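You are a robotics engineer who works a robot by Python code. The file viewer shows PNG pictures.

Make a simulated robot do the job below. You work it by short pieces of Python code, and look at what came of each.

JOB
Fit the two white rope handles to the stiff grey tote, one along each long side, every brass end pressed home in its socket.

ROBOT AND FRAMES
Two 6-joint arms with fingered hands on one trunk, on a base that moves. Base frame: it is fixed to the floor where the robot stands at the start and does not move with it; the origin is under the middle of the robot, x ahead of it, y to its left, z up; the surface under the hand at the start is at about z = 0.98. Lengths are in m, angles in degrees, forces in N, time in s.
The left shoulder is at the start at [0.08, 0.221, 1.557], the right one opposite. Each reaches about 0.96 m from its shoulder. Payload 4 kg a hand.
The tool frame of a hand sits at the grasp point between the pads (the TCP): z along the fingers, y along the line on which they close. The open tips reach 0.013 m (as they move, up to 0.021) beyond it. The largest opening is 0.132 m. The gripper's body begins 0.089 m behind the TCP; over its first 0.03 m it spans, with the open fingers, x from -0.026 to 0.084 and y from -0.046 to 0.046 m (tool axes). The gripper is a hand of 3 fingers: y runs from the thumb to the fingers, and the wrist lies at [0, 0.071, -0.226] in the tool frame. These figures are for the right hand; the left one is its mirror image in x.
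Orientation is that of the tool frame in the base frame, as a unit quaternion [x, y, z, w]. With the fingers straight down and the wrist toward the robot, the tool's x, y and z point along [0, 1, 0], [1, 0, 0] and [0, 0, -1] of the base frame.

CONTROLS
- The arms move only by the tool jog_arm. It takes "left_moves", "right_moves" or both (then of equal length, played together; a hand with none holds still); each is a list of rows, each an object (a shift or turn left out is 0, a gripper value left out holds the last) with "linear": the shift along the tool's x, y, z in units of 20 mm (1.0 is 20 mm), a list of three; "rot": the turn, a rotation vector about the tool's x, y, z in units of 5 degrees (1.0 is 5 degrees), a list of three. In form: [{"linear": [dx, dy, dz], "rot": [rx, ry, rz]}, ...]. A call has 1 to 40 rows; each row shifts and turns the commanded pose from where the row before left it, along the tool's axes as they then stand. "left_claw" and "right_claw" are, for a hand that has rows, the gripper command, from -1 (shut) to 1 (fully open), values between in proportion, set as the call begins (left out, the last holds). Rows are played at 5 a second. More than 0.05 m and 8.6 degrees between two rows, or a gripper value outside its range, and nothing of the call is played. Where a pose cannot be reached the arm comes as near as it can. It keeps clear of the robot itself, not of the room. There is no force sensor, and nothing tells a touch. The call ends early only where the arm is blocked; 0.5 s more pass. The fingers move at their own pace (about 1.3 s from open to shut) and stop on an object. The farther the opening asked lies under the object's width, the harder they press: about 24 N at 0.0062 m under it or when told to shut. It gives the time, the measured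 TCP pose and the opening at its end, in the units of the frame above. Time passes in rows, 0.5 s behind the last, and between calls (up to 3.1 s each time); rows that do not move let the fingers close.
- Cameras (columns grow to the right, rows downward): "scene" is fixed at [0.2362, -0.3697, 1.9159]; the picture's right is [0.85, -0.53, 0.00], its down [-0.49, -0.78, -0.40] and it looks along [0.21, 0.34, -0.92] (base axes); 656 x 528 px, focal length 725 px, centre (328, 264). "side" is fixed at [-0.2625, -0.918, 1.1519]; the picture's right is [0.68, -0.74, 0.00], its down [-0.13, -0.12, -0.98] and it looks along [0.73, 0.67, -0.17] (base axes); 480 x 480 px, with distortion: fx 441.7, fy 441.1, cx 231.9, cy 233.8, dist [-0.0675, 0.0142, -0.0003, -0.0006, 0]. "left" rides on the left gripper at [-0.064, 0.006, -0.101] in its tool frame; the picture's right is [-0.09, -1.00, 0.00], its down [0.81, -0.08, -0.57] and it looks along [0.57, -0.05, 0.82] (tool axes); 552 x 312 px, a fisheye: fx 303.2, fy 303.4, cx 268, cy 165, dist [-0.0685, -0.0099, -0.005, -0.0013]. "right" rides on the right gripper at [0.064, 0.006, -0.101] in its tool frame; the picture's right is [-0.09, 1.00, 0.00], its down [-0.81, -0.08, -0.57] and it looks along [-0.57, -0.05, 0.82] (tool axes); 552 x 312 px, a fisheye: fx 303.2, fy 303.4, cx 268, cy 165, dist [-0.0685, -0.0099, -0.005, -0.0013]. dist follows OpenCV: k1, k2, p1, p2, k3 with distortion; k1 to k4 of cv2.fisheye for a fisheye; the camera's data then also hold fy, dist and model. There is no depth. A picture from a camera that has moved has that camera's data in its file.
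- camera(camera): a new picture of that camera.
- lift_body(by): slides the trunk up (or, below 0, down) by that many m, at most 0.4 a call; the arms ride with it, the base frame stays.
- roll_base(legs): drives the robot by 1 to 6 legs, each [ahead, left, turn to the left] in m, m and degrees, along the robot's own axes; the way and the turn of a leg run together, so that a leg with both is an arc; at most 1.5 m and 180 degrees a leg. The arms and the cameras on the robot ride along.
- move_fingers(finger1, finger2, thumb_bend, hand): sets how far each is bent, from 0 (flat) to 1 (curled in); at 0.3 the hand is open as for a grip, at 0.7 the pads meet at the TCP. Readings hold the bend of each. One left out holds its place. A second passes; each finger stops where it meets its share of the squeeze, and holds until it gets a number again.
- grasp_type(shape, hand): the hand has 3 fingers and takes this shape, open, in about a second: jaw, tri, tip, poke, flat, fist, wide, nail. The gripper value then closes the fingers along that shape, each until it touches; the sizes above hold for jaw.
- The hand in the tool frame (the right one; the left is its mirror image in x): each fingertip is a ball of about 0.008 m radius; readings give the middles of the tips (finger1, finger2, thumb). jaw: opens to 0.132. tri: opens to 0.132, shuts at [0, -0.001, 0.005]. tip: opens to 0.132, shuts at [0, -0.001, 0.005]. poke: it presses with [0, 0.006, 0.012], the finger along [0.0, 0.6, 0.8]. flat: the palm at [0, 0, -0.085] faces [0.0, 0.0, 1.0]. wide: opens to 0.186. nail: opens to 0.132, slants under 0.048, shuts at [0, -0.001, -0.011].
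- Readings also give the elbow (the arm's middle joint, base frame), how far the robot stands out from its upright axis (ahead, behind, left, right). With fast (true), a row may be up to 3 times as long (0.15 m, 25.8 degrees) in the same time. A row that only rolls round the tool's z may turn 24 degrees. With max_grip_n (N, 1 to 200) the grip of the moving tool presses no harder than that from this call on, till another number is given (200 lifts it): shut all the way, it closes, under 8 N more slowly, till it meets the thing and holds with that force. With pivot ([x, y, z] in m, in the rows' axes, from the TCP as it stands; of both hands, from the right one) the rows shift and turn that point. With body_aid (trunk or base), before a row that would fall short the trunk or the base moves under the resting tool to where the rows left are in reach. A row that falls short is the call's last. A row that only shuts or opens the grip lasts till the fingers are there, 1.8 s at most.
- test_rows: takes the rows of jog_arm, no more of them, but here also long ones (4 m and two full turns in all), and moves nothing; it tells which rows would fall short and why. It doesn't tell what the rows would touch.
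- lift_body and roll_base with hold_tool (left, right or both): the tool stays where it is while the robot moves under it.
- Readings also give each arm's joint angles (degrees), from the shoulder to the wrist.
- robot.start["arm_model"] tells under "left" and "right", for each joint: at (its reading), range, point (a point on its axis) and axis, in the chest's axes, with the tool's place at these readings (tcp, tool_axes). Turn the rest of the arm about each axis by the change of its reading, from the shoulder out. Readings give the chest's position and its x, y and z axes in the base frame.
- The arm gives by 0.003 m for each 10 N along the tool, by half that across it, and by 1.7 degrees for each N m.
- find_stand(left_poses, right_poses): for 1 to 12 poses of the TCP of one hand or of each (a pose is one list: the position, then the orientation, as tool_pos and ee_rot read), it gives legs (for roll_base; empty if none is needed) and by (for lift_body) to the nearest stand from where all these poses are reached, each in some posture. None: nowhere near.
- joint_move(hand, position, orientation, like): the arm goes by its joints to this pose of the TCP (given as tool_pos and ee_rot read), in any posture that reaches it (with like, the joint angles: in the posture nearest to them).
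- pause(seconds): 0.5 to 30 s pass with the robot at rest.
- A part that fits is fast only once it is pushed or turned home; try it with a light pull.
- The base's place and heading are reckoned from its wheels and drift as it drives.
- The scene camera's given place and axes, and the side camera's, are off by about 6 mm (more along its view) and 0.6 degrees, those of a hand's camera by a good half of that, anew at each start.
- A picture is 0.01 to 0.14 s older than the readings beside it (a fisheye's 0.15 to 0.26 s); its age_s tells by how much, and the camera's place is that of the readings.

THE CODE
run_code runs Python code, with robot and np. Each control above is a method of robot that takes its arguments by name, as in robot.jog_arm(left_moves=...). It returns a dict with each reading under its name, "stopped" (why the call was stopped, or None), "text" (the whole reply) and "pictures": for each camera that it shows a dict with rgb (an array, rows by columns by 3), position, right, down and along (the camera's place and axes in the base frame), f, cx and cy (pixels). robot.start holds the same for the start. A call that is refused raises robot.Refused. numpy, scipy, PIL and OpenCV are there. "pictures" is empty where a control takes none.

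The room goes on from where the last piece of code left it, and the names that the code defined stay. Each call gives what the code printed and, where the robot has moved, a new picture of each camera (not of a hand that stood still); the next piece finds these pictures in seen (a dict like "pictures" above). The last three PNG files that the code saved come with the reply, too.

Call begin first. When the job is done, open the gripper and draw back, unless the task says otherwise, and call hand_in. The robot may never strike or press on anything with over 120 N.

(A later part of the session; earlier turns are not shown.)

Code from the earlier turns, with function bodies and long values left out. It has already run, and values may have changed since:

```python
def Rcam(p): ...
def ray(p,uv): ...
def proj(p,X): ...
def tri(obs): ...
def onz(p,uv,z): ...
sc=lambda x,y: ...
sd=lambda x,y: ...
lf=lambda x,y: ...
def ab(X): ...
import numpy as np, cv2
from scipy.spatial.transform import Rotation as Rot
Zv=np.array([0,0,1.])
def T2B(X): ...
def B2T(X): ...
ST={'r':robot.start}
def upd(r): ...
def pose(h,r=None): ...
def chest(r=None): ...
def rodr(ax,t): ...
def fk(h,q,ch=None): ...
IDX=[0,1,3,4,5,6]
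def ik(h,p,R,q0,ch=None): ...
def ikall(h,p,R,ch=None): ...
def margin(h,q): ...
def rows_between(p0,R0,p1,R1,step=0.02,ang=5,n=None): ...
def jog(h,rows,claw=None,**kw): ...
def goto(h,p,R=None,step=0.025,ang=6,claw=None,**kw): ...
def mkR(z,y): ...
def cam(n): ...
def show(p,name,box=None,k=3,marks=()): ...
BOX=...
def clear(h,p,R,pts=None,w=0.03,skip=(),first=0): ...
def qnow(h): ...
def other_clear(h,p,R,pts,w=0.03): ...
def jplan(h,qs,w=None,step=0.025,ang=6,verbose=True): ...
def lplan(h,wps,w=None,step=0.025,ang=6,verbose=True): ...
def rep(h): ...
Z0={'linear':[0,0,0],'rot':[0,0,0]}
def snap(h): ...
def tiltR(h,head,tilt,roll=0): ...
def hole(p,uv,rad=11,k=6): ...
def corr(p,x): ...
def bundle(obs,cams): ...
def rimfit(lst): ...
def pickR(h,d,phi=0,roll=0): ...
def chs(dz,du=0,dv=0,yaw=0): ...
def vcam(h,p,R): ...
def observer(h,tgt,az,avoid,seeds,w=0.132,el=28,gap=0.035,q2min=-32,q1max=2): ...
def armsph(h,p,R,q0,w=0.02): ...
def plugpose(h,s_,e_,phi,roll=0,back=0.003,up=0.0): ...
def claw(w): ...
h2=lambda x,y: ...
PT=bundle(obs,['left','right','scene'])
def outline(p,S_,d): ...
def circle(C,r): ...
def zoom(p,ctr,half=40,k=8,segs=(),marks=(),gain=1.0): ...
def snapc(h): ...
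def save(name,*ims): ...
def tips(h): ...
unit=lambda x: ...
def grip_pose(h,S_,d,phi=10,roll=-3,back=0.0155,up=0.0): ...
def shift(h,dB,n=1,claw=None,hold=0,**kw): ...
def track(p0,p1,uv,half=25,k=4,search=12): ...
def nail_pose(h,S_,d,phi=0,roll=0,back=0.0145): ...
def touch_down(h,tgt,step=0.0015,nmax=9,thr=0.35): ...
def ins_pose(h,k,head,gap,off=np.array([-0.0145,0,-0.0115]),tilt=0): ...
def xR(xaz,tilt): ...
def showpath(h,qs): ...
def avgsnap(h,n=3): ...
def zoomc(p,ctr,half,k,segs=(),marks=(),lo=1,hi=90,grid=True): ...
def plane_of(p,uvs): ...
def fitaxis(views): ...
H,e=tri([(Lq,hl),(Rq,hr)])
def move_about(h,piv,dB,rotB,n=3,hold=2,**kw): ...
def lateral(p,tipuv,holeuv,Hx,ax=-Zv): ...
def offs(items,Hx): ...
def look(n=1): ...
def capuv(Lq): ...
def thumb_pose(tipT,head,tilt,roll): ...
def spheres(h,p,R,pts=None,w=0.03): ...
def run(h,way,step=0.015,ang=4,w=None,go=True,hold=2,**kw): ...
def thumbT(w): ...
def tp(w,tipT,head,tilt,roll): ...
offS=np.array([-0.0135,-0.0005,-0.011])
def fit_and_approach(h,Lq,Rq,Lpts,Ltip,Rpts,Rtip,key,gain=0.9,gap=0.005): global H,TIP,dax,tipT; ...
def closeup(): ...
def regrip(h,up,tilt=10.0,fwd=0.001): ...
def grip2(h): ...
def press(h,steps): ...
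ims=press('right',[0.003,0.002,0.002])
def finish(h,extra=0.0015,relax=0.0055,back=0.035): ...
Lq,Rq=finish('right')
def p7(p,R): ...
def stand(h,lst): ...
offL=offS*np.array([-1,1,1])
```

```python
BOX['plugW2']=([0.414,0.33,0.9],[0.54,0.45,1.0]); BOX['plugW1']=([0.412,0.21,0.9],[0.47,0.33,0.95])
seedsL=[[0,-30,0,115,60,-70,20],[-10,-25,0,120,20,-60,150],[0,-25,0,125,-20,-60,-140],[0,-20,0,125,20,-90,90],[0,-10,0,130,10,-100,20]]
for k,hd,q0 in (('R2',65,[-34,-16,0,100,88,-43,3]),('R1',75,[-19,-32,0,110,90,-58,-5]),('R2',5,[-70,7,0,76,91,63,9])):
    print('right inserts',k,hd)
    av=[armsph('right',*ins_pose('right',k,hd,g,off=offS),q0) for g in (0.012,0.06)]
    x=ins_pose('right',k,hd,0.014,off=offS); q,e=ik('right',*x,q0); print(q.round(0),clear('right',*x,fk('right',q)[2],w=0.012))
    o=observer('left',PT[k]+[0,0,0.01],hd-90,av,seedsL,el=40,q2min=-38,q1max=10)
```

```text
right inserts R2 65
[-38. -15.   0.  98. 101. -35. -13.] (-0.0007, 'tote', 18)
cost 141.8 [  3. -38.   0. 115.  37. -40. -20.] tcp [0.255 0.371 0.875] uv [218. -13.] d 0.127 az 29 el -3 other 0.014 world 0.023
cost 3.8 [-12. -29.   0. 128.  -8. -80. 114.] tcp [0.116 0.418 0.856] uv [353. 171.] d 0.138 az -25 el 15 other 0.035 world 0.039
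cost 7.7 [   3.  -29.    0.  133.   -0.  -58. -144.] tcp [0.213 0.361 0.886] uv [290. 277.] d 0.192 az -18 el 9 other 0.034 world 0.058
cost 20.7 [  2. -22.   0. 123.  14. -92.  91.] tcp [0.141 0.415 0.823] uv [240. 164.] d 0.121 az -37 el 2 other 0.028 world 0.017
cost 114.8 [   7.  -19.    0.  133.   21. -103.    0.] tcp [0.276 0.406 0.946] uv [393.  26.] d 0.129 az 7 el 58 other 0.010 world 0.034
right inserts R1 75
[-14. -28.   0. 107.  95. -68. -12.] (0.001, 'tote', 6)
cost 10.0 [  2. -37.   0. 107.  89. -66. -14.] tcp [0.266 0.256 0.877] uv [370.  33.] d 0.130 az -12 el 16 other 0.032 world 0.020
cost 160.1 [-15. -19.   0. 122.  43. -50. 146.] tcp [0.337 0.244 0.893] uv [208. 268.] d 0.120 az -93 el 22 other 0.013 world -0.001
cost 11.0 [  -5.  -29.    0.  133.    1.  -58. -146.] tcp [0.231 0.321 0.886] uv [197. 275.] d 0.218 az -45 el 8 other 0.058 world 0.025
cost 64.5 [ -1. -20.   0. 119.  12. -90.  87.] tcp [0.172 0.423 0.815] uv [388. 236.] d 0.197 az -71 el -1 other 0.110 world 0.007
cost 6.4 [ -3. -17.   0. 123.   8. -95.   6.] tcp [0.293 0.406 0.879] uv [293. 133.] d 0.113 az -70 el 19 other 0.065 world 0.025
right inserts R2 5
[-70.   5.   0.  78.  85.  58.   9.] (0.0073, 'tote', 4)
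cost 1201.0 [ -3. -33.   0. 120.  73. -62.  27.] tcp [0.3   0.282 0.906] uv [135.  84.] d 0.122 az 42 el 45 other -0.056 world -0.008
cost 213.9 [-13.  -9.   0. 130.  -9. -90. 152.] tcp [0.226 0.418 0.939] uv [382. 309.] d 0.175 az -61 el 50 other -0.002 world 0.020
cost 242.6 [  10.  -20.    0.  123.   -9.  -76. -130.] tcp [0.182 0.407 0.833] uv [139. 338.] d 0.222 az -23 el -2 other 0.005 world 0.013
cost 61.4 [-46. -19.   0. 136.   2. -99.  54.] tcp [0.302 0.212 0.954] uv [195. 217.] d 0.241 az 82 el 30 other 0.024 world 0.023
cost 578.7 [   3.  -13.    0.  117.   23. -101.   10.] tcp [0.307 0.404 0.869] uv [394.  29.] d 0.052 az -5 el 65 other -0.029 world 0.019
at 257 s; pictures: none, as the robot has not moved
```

```python
run('right',[(T2B([0.42,0.18,1.0]),xR(73,20)),(T2B([0.50,0.19,1.03]),xR(70,45))])
r=upd(robot.grasp_type(shape='poke',hand='right')); print(r['right_fingertips'],r['right_bend'],r['right_grip_width']); rep('right')
Rq=snapc('right'); Lq=snapc('left'); Sc=snapc('scene'); Sd=snapc('side')
show(Rq,'a.png',k=2,marks=tips('right')); show(Sd,'b.png',box=(110,120,330,340),k=4,marks=tips('right'))
```

```text
rows 11 ikerr 0.0 maxdq 5.6 margin 3.4 clear (0.025, 'plugW1', 8) at 0 other 0.038 qend [   8.    4.    0.  122.   64. -112.   62.]
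right T [0.5003 0.1915 1.0309] z [ 0.243  0.663 -0.708] y [ 0.94  -0.341  0.004] q [7.3, 3.6, 0.0, 122.8, 64.2, -111.5, 62.8] w 0.0338 t 259.9
  ! right joints allow a turn about the tool's z of: [110.0, 0.0]
[[0.0124, 0.0124, -0.0209], [-0.0125, 0.0125, -0.0194], [0.0001, 0.0272, -0.0117]] [0.75, 0.74, 0.7] 0.0
right T [0.5004 0.1915 1.0309] z [ 0.245  0.666 -0.705] y [ 0.939 -0.343  0.002] q [7.3, 3.6, 0.0, 122.8, 64.2, -111.5, 62.7] w 0.0 t 261.5
at 262 s; pictures: scene, right, side, a.png, b.png
```

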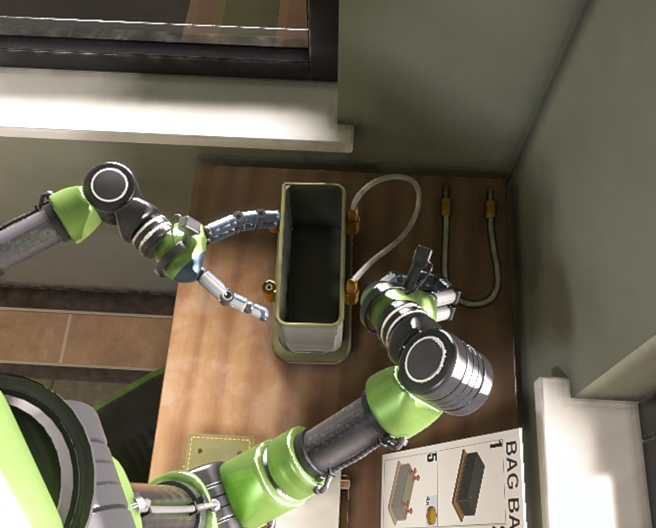

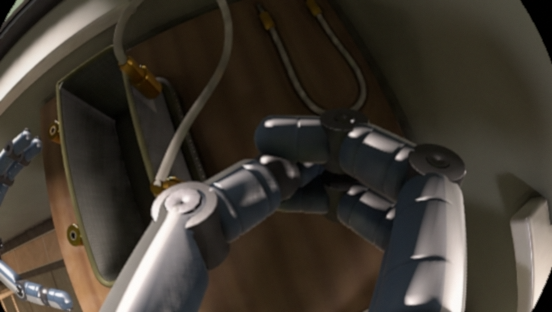

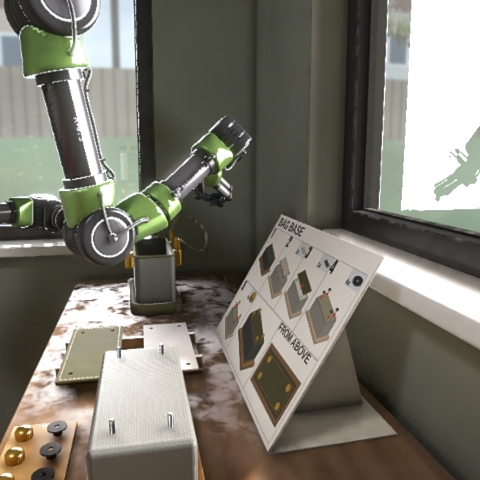

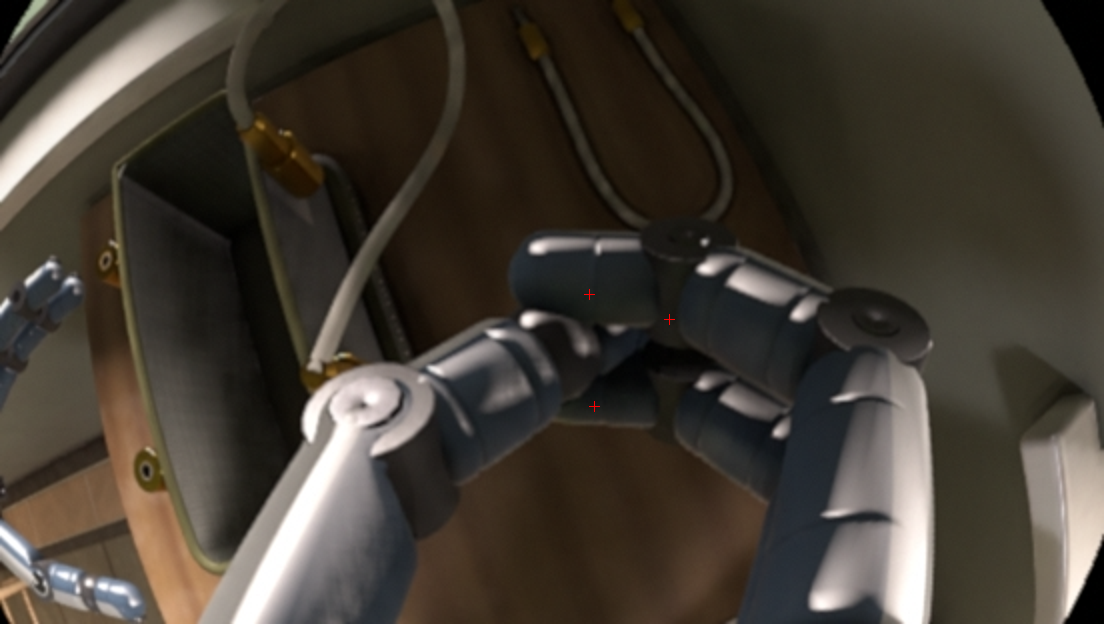

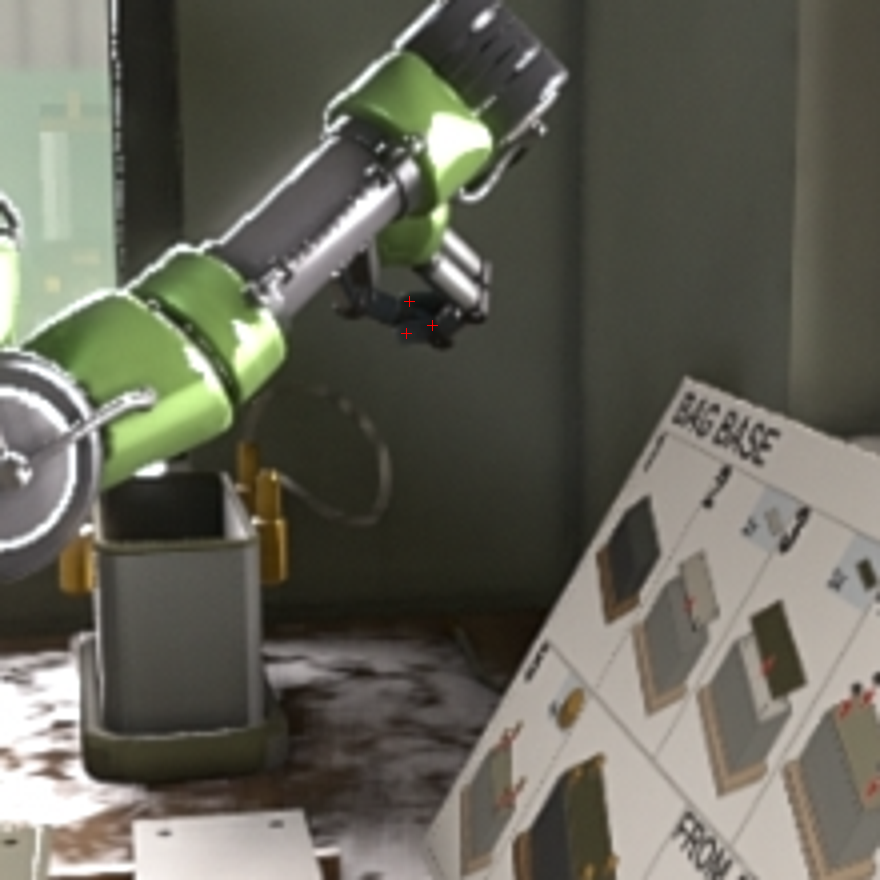

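```python
r=upd(robot.pause(seconds=1)); print(r['right_fingertips'],r['right_bend'])
r=upd(robot.grasp_type(shape='jaw',hand='right')); upd(robot.pause(seconds=1))
r=upd(robot.move_fingers(finger1=1.0,finger2=1.0,thumb_bend=0.40,hand='right')); r=upd(robot.pause(seconds=1.5)); print(r['right_fingertips'],r['right_bend'])
Rq=snapc('right'); Sd=snapc('side')
show(Rq,'a.png',k=2,marks=tips('right')); show(Sd,'b.png',box=(110,120,330,340),k=4,marks=tips('right'))
```

```text
[[0.012, 0.0133, -0.0228], [-0.0122, 0.0135, -0.0217], [-0.0001, 0.0258, -0.0141]] [0.75, 0.75, 0.75]
[[0.0123, 0.0522, 0.0106], [-0.012, 0.0532, 0.0111], [0.0003, -0.0705, 0.0024]] [0.42, 0.42, 0.34]
at 267 s; pictures: scene, right, side, a.png, b.png
```

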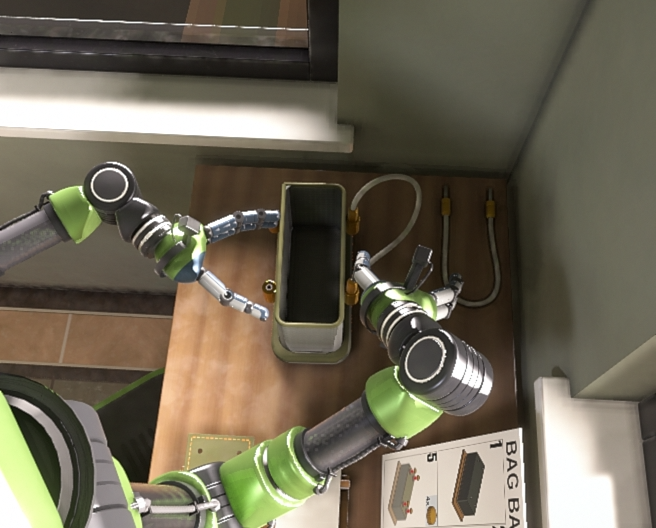

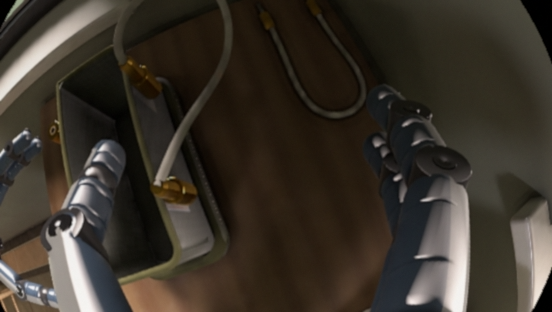

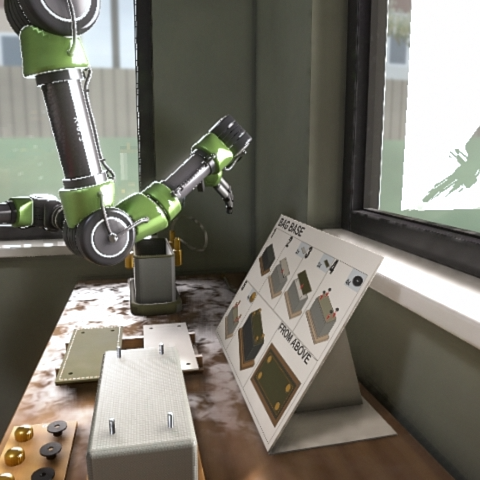

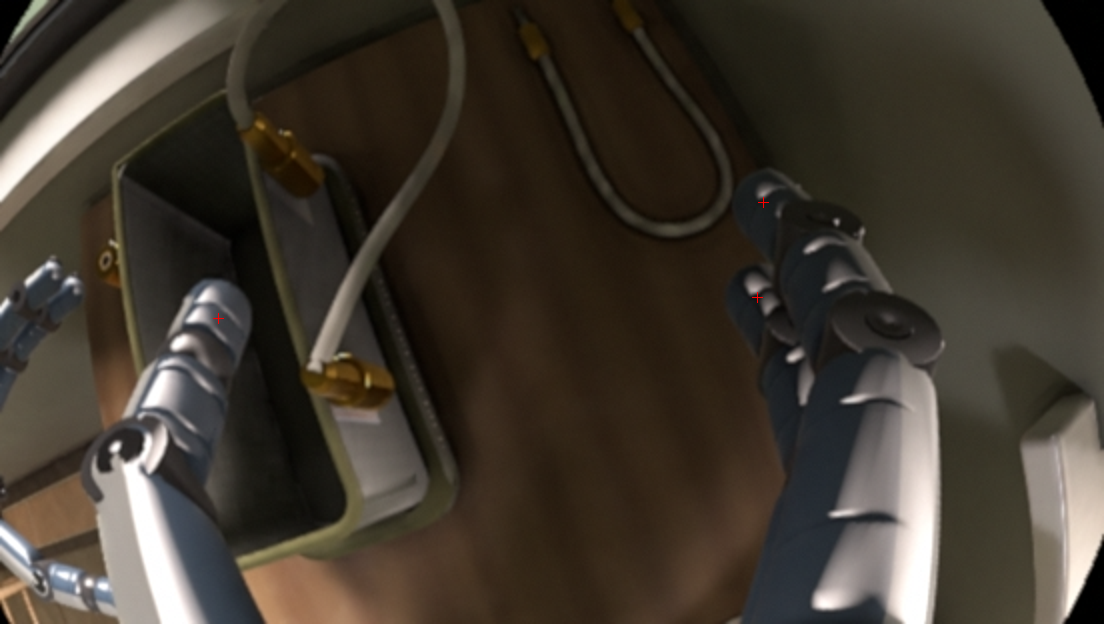

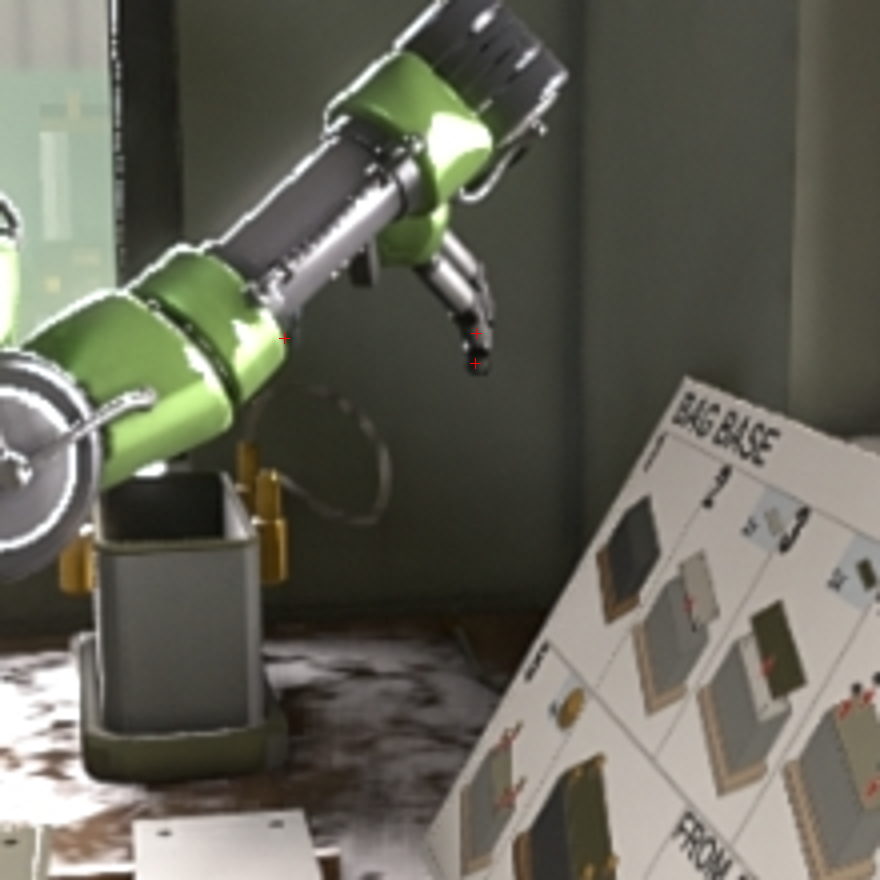

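```python
r=jog('right',[Z0],claw=1,max_grip_n=200)
r=upd(robot.move_fingers(finger1=1.0,finger2=1.0,thumb_bend=0.40,hand='right')); print(r['right_fingertips'],r['right_bend']); r=upd(robot.pause(seconds=1.5)); print(r['right_fingertips'],r['right_bend'])
Rq=snapc('right'); Sd=snapc('side')
show(Rq,'a.png',k=2,marks=tips('right')); show(Sd,'b.png',box=(110,120,330,340),k=4,marks=tips('right'))
```

```text
[[0.0123, 0.0125, 0.0071], [-0.0119, 0.012, 0.0059], [0.0, -0.0601, 0.0039]] [0.66, 0.67, 0.4]
[[0.0125, -0.0221, -0.0254], [-0.0122, -0.0219, -0.024], [0.0, -0.0601, 0.0039]] [0.91, 0.9, 0.4]
at 271 s; pictures: scene, right, side, a.png, b.png
```

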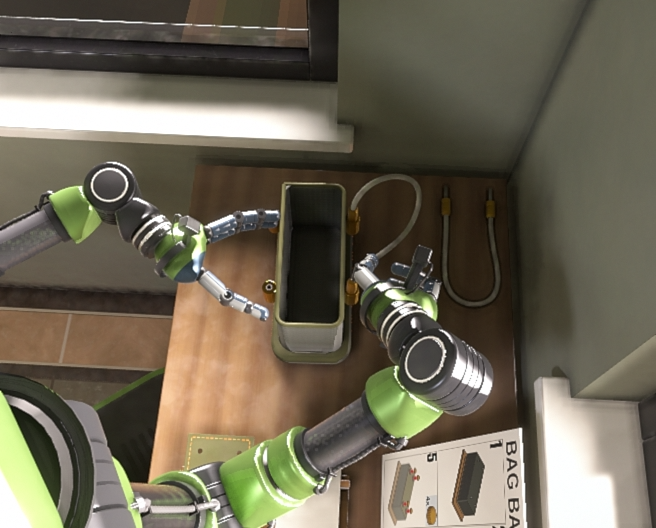

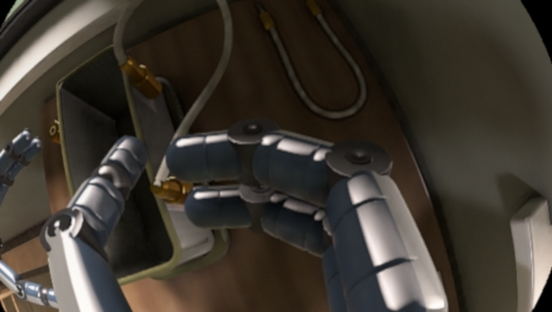

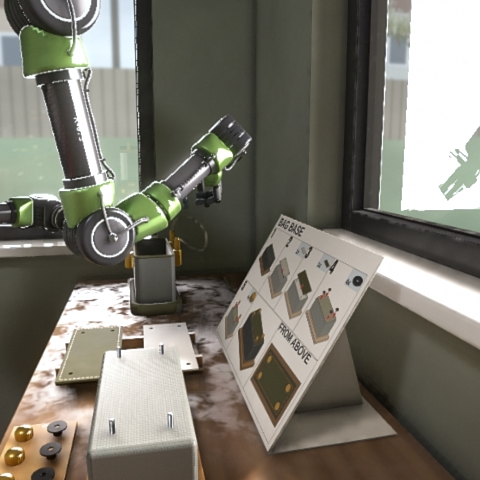

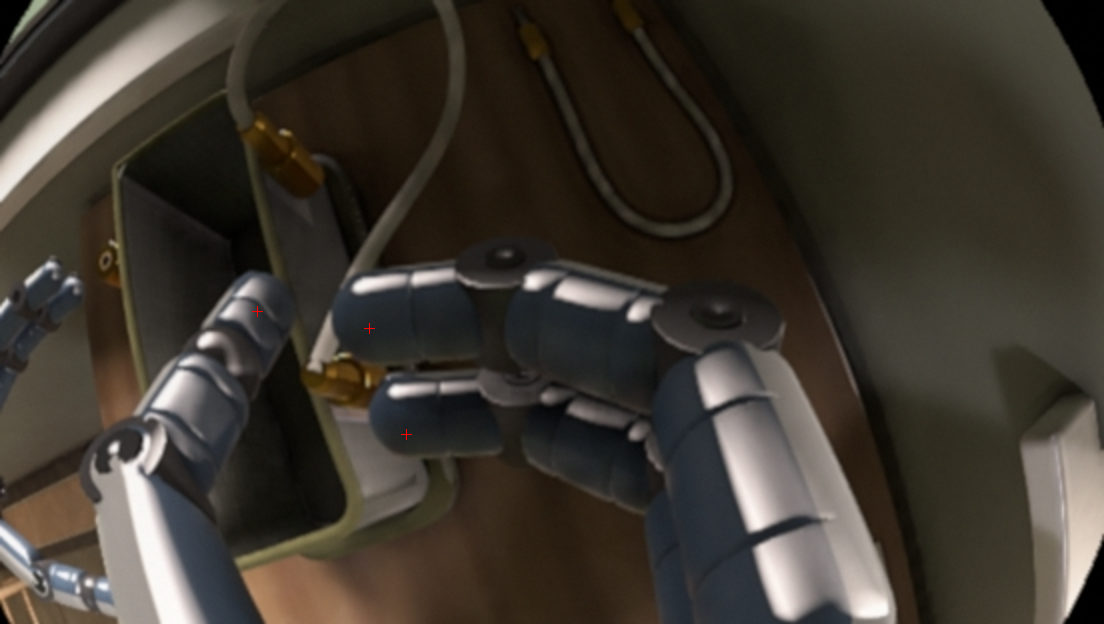

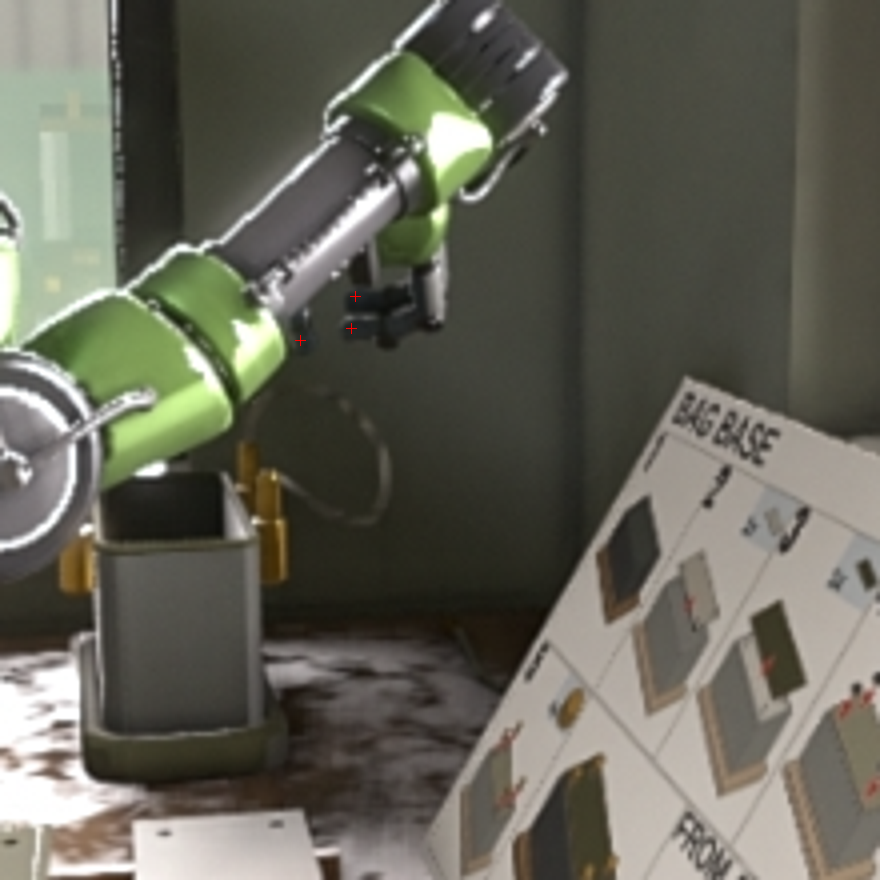

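```python
HOOK=np.array([0,-0.060,0.004])
_sph2=spheres
MODE={'right':'hook','left':None}
def spheres(h,p,R,pts=None,w=0.03):
    C,rr=_sph2(h,p,R,pts,w)
    if MODE[h]=='hook':
        L=[(x,y,z) for x in (0.012,-0.012) for y,z in ((-0.022,-0.025),(0.002,-0.024),(0.03,-0.04),(0.035,-0.075))]+[(0,-0.06,0.004),(0,-0.059,-0.02),(0,-0.056,-0.048),(0,-0.042,-0.078)]
        C=C.copy(); C[:12]=p+np.array(L)@R.T
    return C,rr
def hook_pose(u,v,z,hd,tilt=90,roll=-5):
    R=xR(hd,tilt)@Rot.from_euler('x',roll,degrees=True).as_matrix(); return T2B([u,v,z])-R@HOOK,R
qLup=[-3,-2,0,138,45,-85,55]
f=fk('left',qLup); print(B2T(f[0]),B2T(f[1][:,2]),B2T(f[2][3]),B2T(f[2][5]))
rowsL=jplan('left',[[0,-30,0,135,70,-80,25],qLup]); print(robot.test_rows(left_moves=rowsL)['text'].split('\n')[0])
x=hook_pose(0.62,0.285,0.87,-78,100); so=ikall('right',*x); print(np.round(so))
for q in so[:1]: print(clear('right',*x,fk('right',q)[2]))
```

```text
[0.411  0.3884 1.1449] [ 0.8865  0.3489 -0.304 ] [-0.0357  0.2413  1.0145] [0.1928 0.3747 1.2346]
rows 13 min clear (0.0457, 'tote', 0) at 1 start (0.0286, 'tote', 0) end (0.0719, 'wallV', 0) other 0.061
TCP path [[0.292, 0.236, 0.961], [0.305, 0.249, 0.994], [0.313, 0.262, 1.029], [0.339, 0.288, 1.045], [0.363, 0.317, 1.066], [0.385, 0.346, 1.093], [0.403, 0.374, 1.126]]
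every row is in reach
[[ -14.   18.    0.   88.  -13.  -72. -141.]]
(0.0449, 'plugW2', 5)
at 271 s; pictures: scene, side
```

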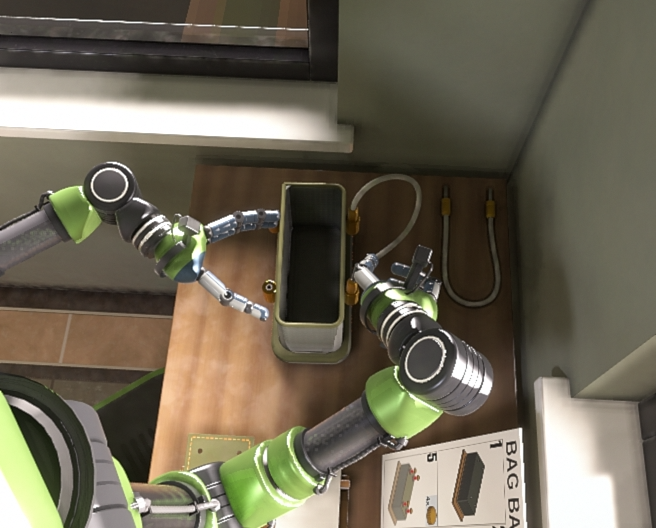

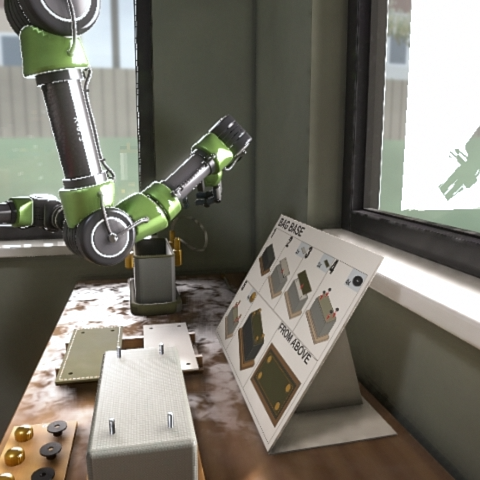

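```python
qLup=[0,-18,0,139,62,-72,35]
f=fk('left',qLup); print(B2T(f[0]),B2T(f[1][:,2]),B2T(f[2][3]),B2T(f[2][5]))
rowsL=jplan('left',[[0,-32,0,133,72,-78,22],qLup]); t=robot.test_rows(left_moves=rowsL)['text'].split('\n')[0]; print(t)
if t.startswith('every'): jog('left',rowsL); rep('left')
xh=hook_pose(0.61,0.24,0.98,-78,100); qh,e=ik('right',*xh,so[0]); print(qh,e)
rowsR=jplan('right',[[3,5,0,120,30,-92,0],qh]); print(robot.test_rows(right_moves=rowsR[:40])['text'].split('\n')[0])
```

```text
[0.3696 0.343  1.124 ] [ 0.9626  0.2402 -0.1253] [-0.1239  0.185   1.0221] [0.1374 0.3565 1.1662]
rows 10 min clear (0.0464, 'tote', 0) at 1 start (0.0286, 'tote', 0) end (0.1154, 'wallV', 0) other 0.068
TCP path [[0.292, 0.236, 0.961], [0.298, 0.243, 0.978], [0.303, 0.25, 0.996], [0.307, 0.257, 1.014], [0.318, 0.27, 1.027], [0.328, 0.283, 1.041], [0.338, 0.296, 1.056], [0.347, 0.308, 1.072], [0.355, 0.32, 1.088], [0.363, 0.332, 1.106], [0.37, 0.343, 1.124]]
every row is in reach
left T [0.3707 0.3437 1.1225] z [ 0.964  0.236 -0.125] y [-0.209  0.958  0.197] q [0.3, -18.5, 0.0, 139.2, 62.4, -72.3, 34.4] w 0.1313 t 273.7
  ! left joints allow a turn about the tool's z of: [240.0, -90.0]
[ -11.1235   18.4021    0.      107.496   -10.709   -91.1239 -148.0322] 3.698759291146714e-13
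rows 41 min clear (0.0633, 'plugW2', 5) at 33 start (0.0703, 'plugW1', 8) end (0.0876, 'plugW1', 2) other 0.09
TCP path [[0.498, 0.19, 1.032], [0.57, 0.217, 1.054], [0.604, 0.239, 1.078], [0.574, 0.277, 1.072], [0.543, 0.287, 1.04], [0.535, 0.263, 1.003]]
every row is in reach
at 274 s; pictures: scene, right, left, side
```

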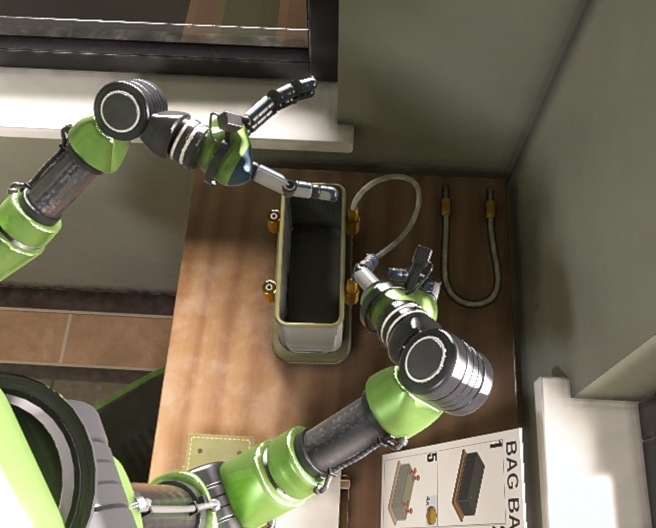

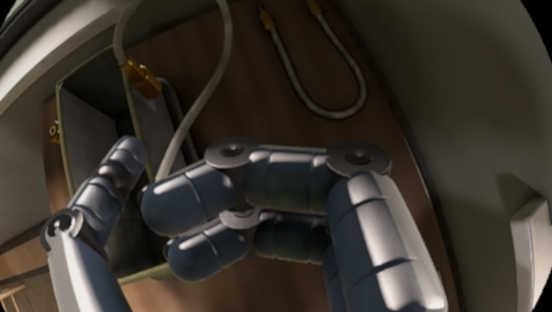

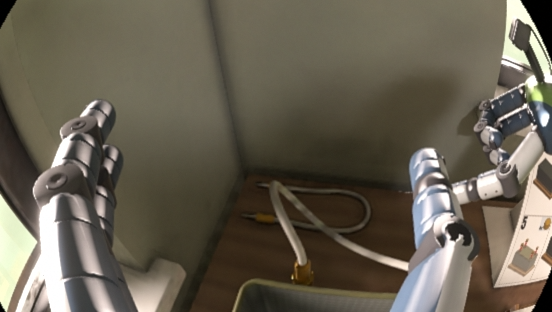

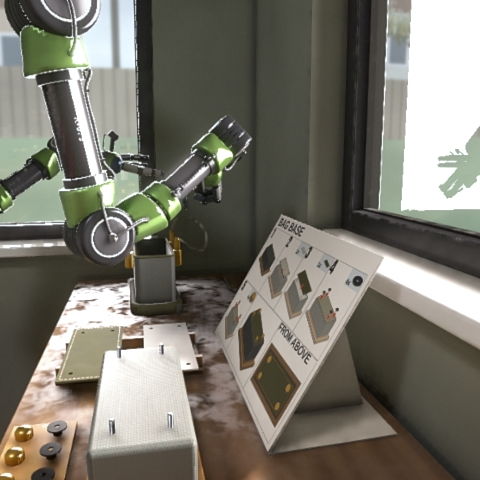

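```python
jog('right',rowsR); rep('right')
way=[hook_pose(0.622,0.27,0.87,-78,100),hook_pose(0.625,0.285,0.79,-78,100)]
drag=[hook_pose(0.625,0.285,0.7715,-78,100),hook_pose(0.615,0.21,0.7715,-80,95),hook_pose(0.565,0.135,0.7715,-88,88),hook_pose(0.47,0.085,0.7715,-90,88),hook_pose(0.38,0.075,0.7715,-90,88)]
BOX['table'][1][2]=0.74
run('right',way+drag,go=False)
BOX['table'][1][2]=0.761
if run('right',way,hold=3):
    Rq=avgsnap('right',2); th=tips('right')[2]; print([B2T(t) for t in tips('right')],ST['r']['right_fingertips'])
    save('a.png',zoomc(Rq,(276,156),(276,156),3,marks=[th,np.r_[th[:2],0.7715]],hi=97)[0])
```

```text
right T [0.5545 0.2268 0.9869] z [-0.128  0.151 -0.98 ] y [-0.97  -0.225  0.092] q [-10.9, 18.4, 0.0, 107.5, -10.3, -91.1, -148.2] w 0.0461 t 283.2
  ! right joints allow a turn about the tool's z of: [50.0, -20.0]
rows 42 ikerr 0.0 maxdq 2.9 margin 24.3 clear (0.018, 'plugW1', 18) at 17 other 0.083 qend [ -36.  -22.    0.  116.  -33.  -83. -110.]
rows 14 ikerr 0.0 maxdq 2.9 margin 24.3 clear (0.021, 'table', 8) at 13 other 0.083 qend [ -13.   18.    0.   75.  -14.  -60. -139.]
right T [0.5676 0.2715 0.7986] z [-0.122  0.15  -0.981] y [-0.971 -0.225  0.086] q [-13.8, 17.6, 0.0, 76.1, -14.1, -60.0, -138.6] w 0.0461 t 286.6
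  ! right joints allow a turn about the tool's z of: [130.0, -20.0]
[array([0.5968, 0.2586, 0.8375]), array([0.5922, 0.2817, 0.8426]), array([0.6255, 0.2856, 0.7896])] [[0.0118, -0.0221, -0.0437], [-0.0123, -0.0224, -0.0446], [0.0, -0.0601, 0.0039]]
at 287 s; pictures: scene, right, side, a.png
```

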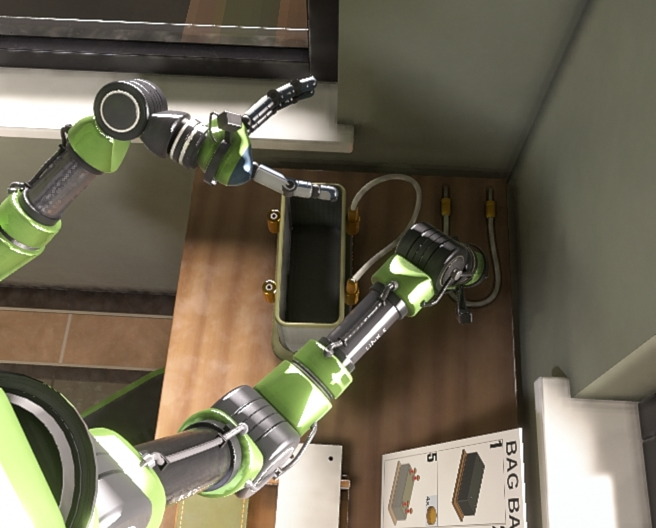

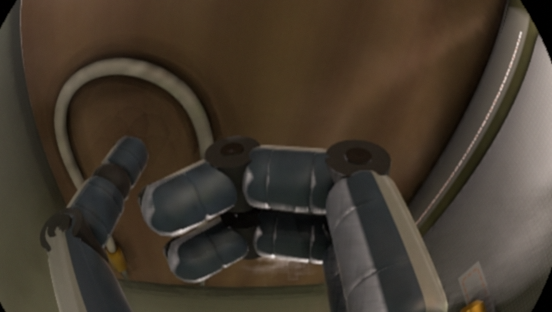

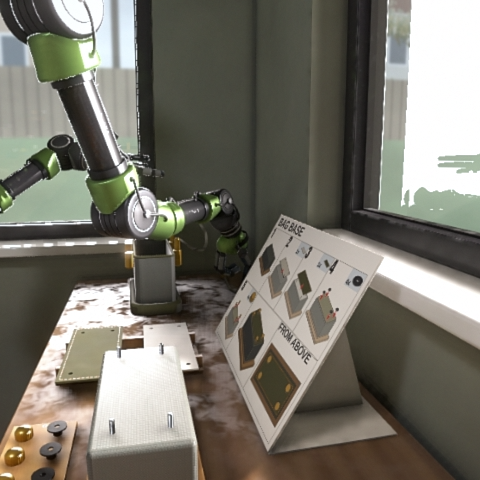

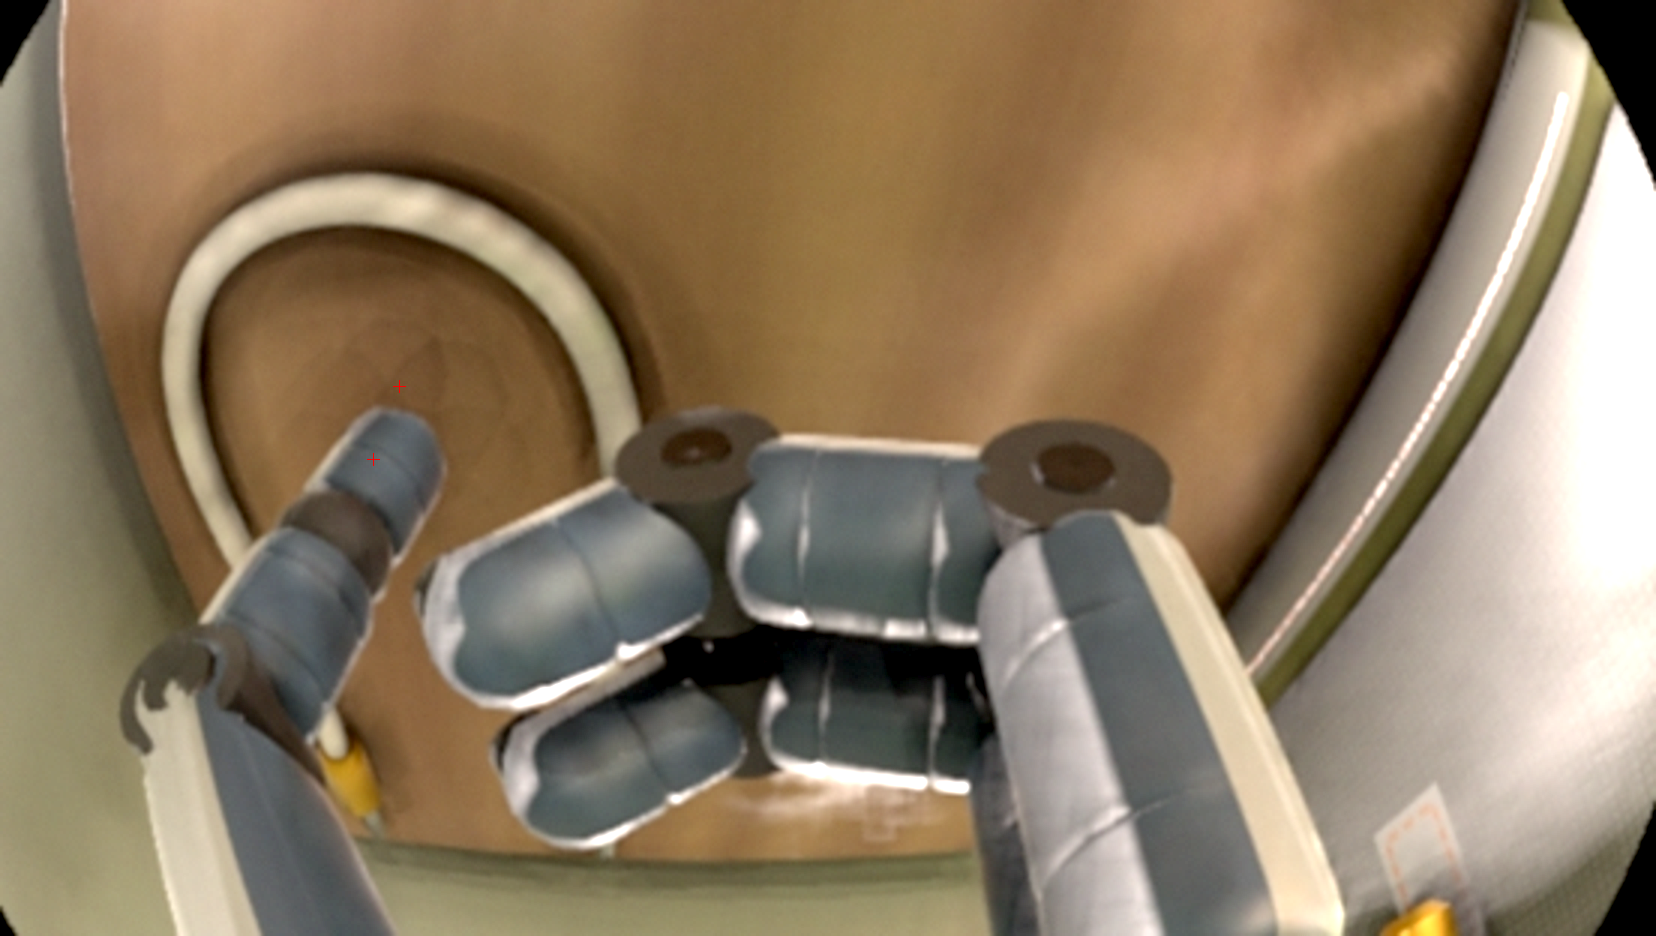

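```python
zh=0.772
run('right',[hook_pose(0.625,0.285,zh,-78,100),hook_pose(0.62,0.21,zh,-80,95),hook_pose(0.575,0.14,zh,-88,88)],step=0.008)
print([B2T(t) for t in tips('right')])
```

```text
rows 23 ikerr 0.0 maxdq 2.3 margin 30.6 clear (0.0029, 'table', 8) at 13 other 0.103 qend [ -12.    2.    0.   93.  -26.  -72. -134.]
right T [0.5133 0.1358 0.7818] z [-0.087 -0.038 -0.995] y [-0.996 -0.029  0.088] q [-12.7, 1.8, 0.0, 94.1, -26.2, -72.2, -133.7] w 0.0462 t 291.7
  ! right joints allow a turn about the tool's z of: [70.0, -30.0]
[array([0.5395, 0.1263, 0.8238]), array([0.5391, 0.1504, 0.8238]), array([0.5728, 0.1374, 0.7726])]
at 292 s; pictures: scene, right, side
```

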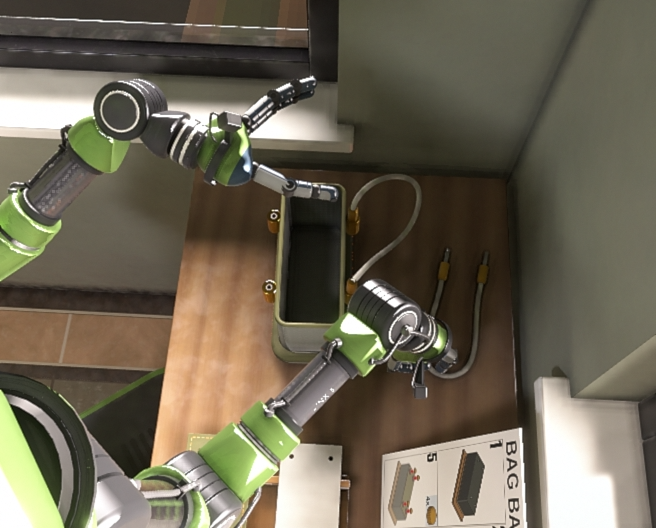

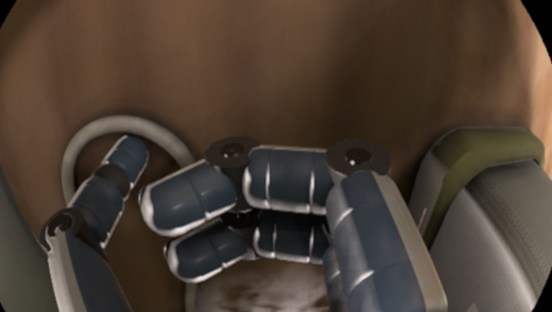

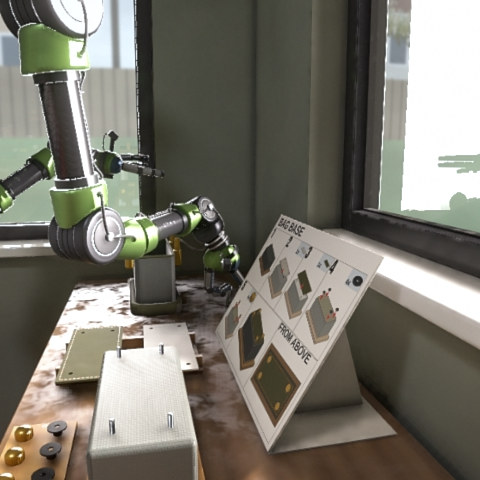

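```python
run('right',[hook_pose(0.54,0.09,zh,-90,86),hook_pose(0.49,0.066,zh,-90,86),hook_pose(0.43,0.066,zh,-90,86),hook_pose(0.38,0.075,zh,-90,88)],step=0.008)
print([B2T(t) for t in tips('right')])
```

```text
rows 29 ikerr 0.0 maxdq 1.6 margin 31.4 clear (0.003, 'table', 8) at 6 other 0.112 qend [ -36.  -22.    0.  116.  -33.  -83. -110.]
right T [0.3204 0.0781 0.7808] z [-0.079 -0.041 -0.996] y [-0.997  0.006  0.079] q [-37.4, -21.7, 0.0, 115.3, -34.2, -83.8, -109.1] w 0.0467 t 298.0
  ! right joints allow a turn about the tool's z of: [50.0, -50.0]
[array([0.3458, 0.068 , 0.8231]), array([0.3463, 0.0921, 0.8229]), array([0.38  , 0.0776, 0.7722])]
at 298 s; pictures: scene, right, side
```

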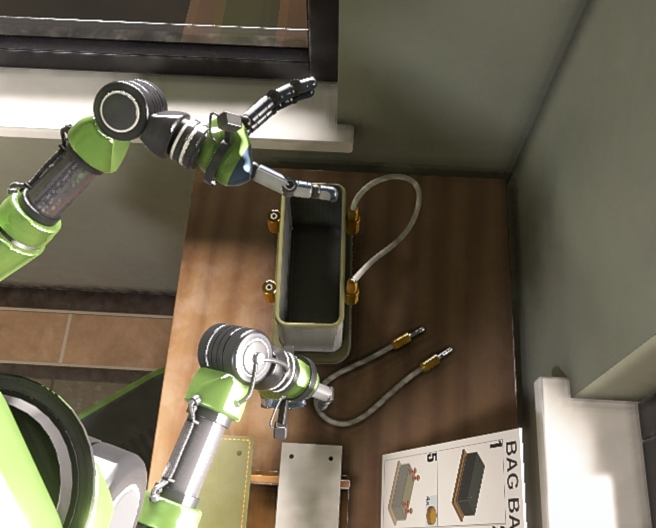

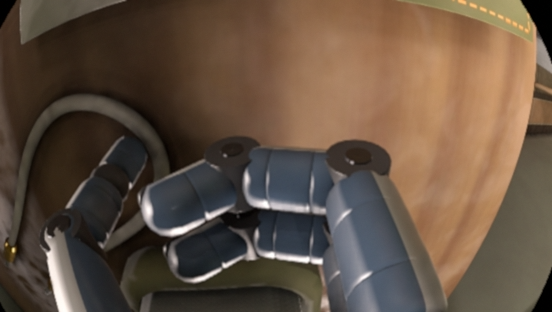

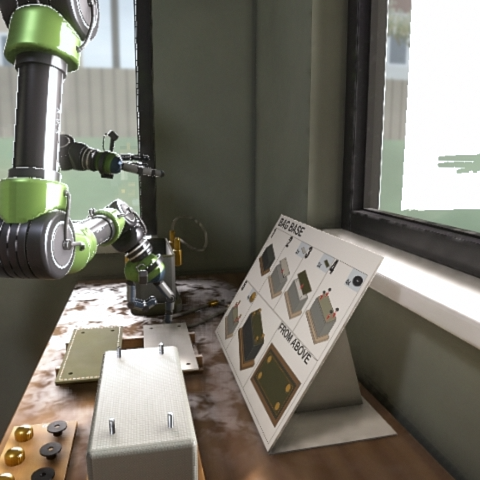

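```python
r=upd(robot.lift_body(by=0.07,hold_tool='right')); rep('right'); rep('left'); print(B2T(tips('right')[2]))
w1=[hook_pose(0.31,0.078,zh,-90,90),hook_pose(0.24,0.088,zh,-90,90),hook_pose(0.195,0.115,zh,-92,92),hook_pose(0.18,0.16,zh,-95,96)]
w2=[hook_pose(0.18,0.22,zh,-95,100),hook_pose(0.19,0.28,zh,-95,104),hook_pose(0.195,0.33,zh,-95,105)]
run('right',w1+w2,go=False)
```

```text
right T [0.3204 0.0779 0.7797] z [-0.078 -0.039 -0.996] y [-0.997  0.008  0.078] q [-37.6, -20.1, 0.0, 102.4, -35.6, -74.6, -102.2] w 0.0464 t 300.0
left T [0.3709 0.3426 1.1924] z [ 0.964  0.236 -0.125] y [-0.209  0.958  0.197] q [0.2, -18.4, 0.0, 139.2, 62.4, -72.2, 34.5] w 0.1313 t 300.0
[0.38   0.0773 0.7711]
rows 31 ikerr 0.0 maxdq 3.7 margin 18.4 clear (0.0022, 'table', 8) at 0 other 0.056 qend [-71.  10.   0.  71. -38. -82. -60.]
at 300 s; pictures: scene, left, side
```

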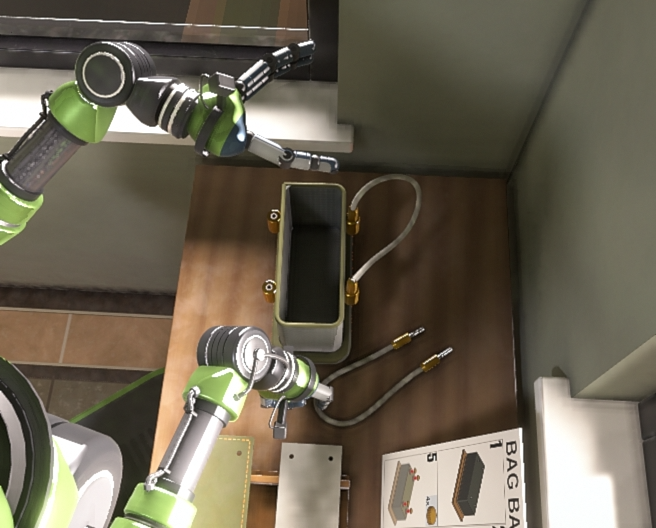

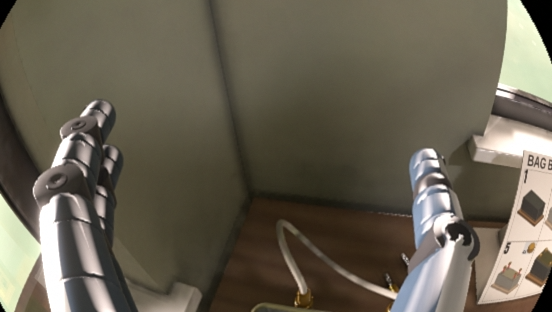

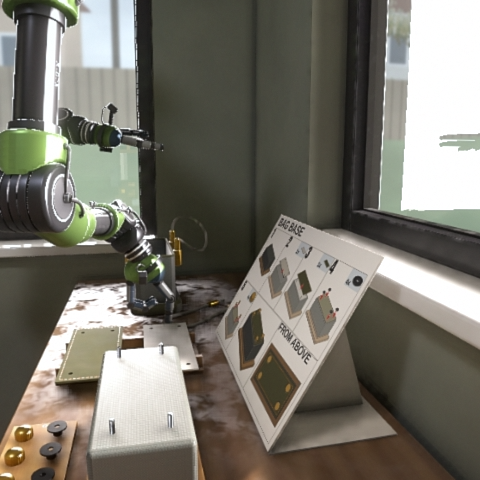

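```python
run('right',w1,step=0.008); print(B2T(tips('right')[2]))
Sc=snapc('scene'); show(Sc,'a.png',box=(140,220,440,470),k=4)
```

```text
rows 32 ikerr 0.0 maxdq 2.0 margin 18.4 clear (0.0021, 'table', 8) at 0 other 0.07 qend [-79. -10.   0.  94. -33. -96. -61.]
right T [0.1218 0.1646 0.782 ] z [-0.082  0.112 -0.99 ] y [-0.993  0.079  0.091] q [-79.3, -10.2, 0.0, 94.8, -33.3, -96.4, -60.8] w 0.0464 t 306.9
  ! right joints allow a turn about the tool's z of: [50.0, -100.0]
[0.1812 0.1603 0.7727]
at 307 s; pictures: scene, right, side, a.png
```

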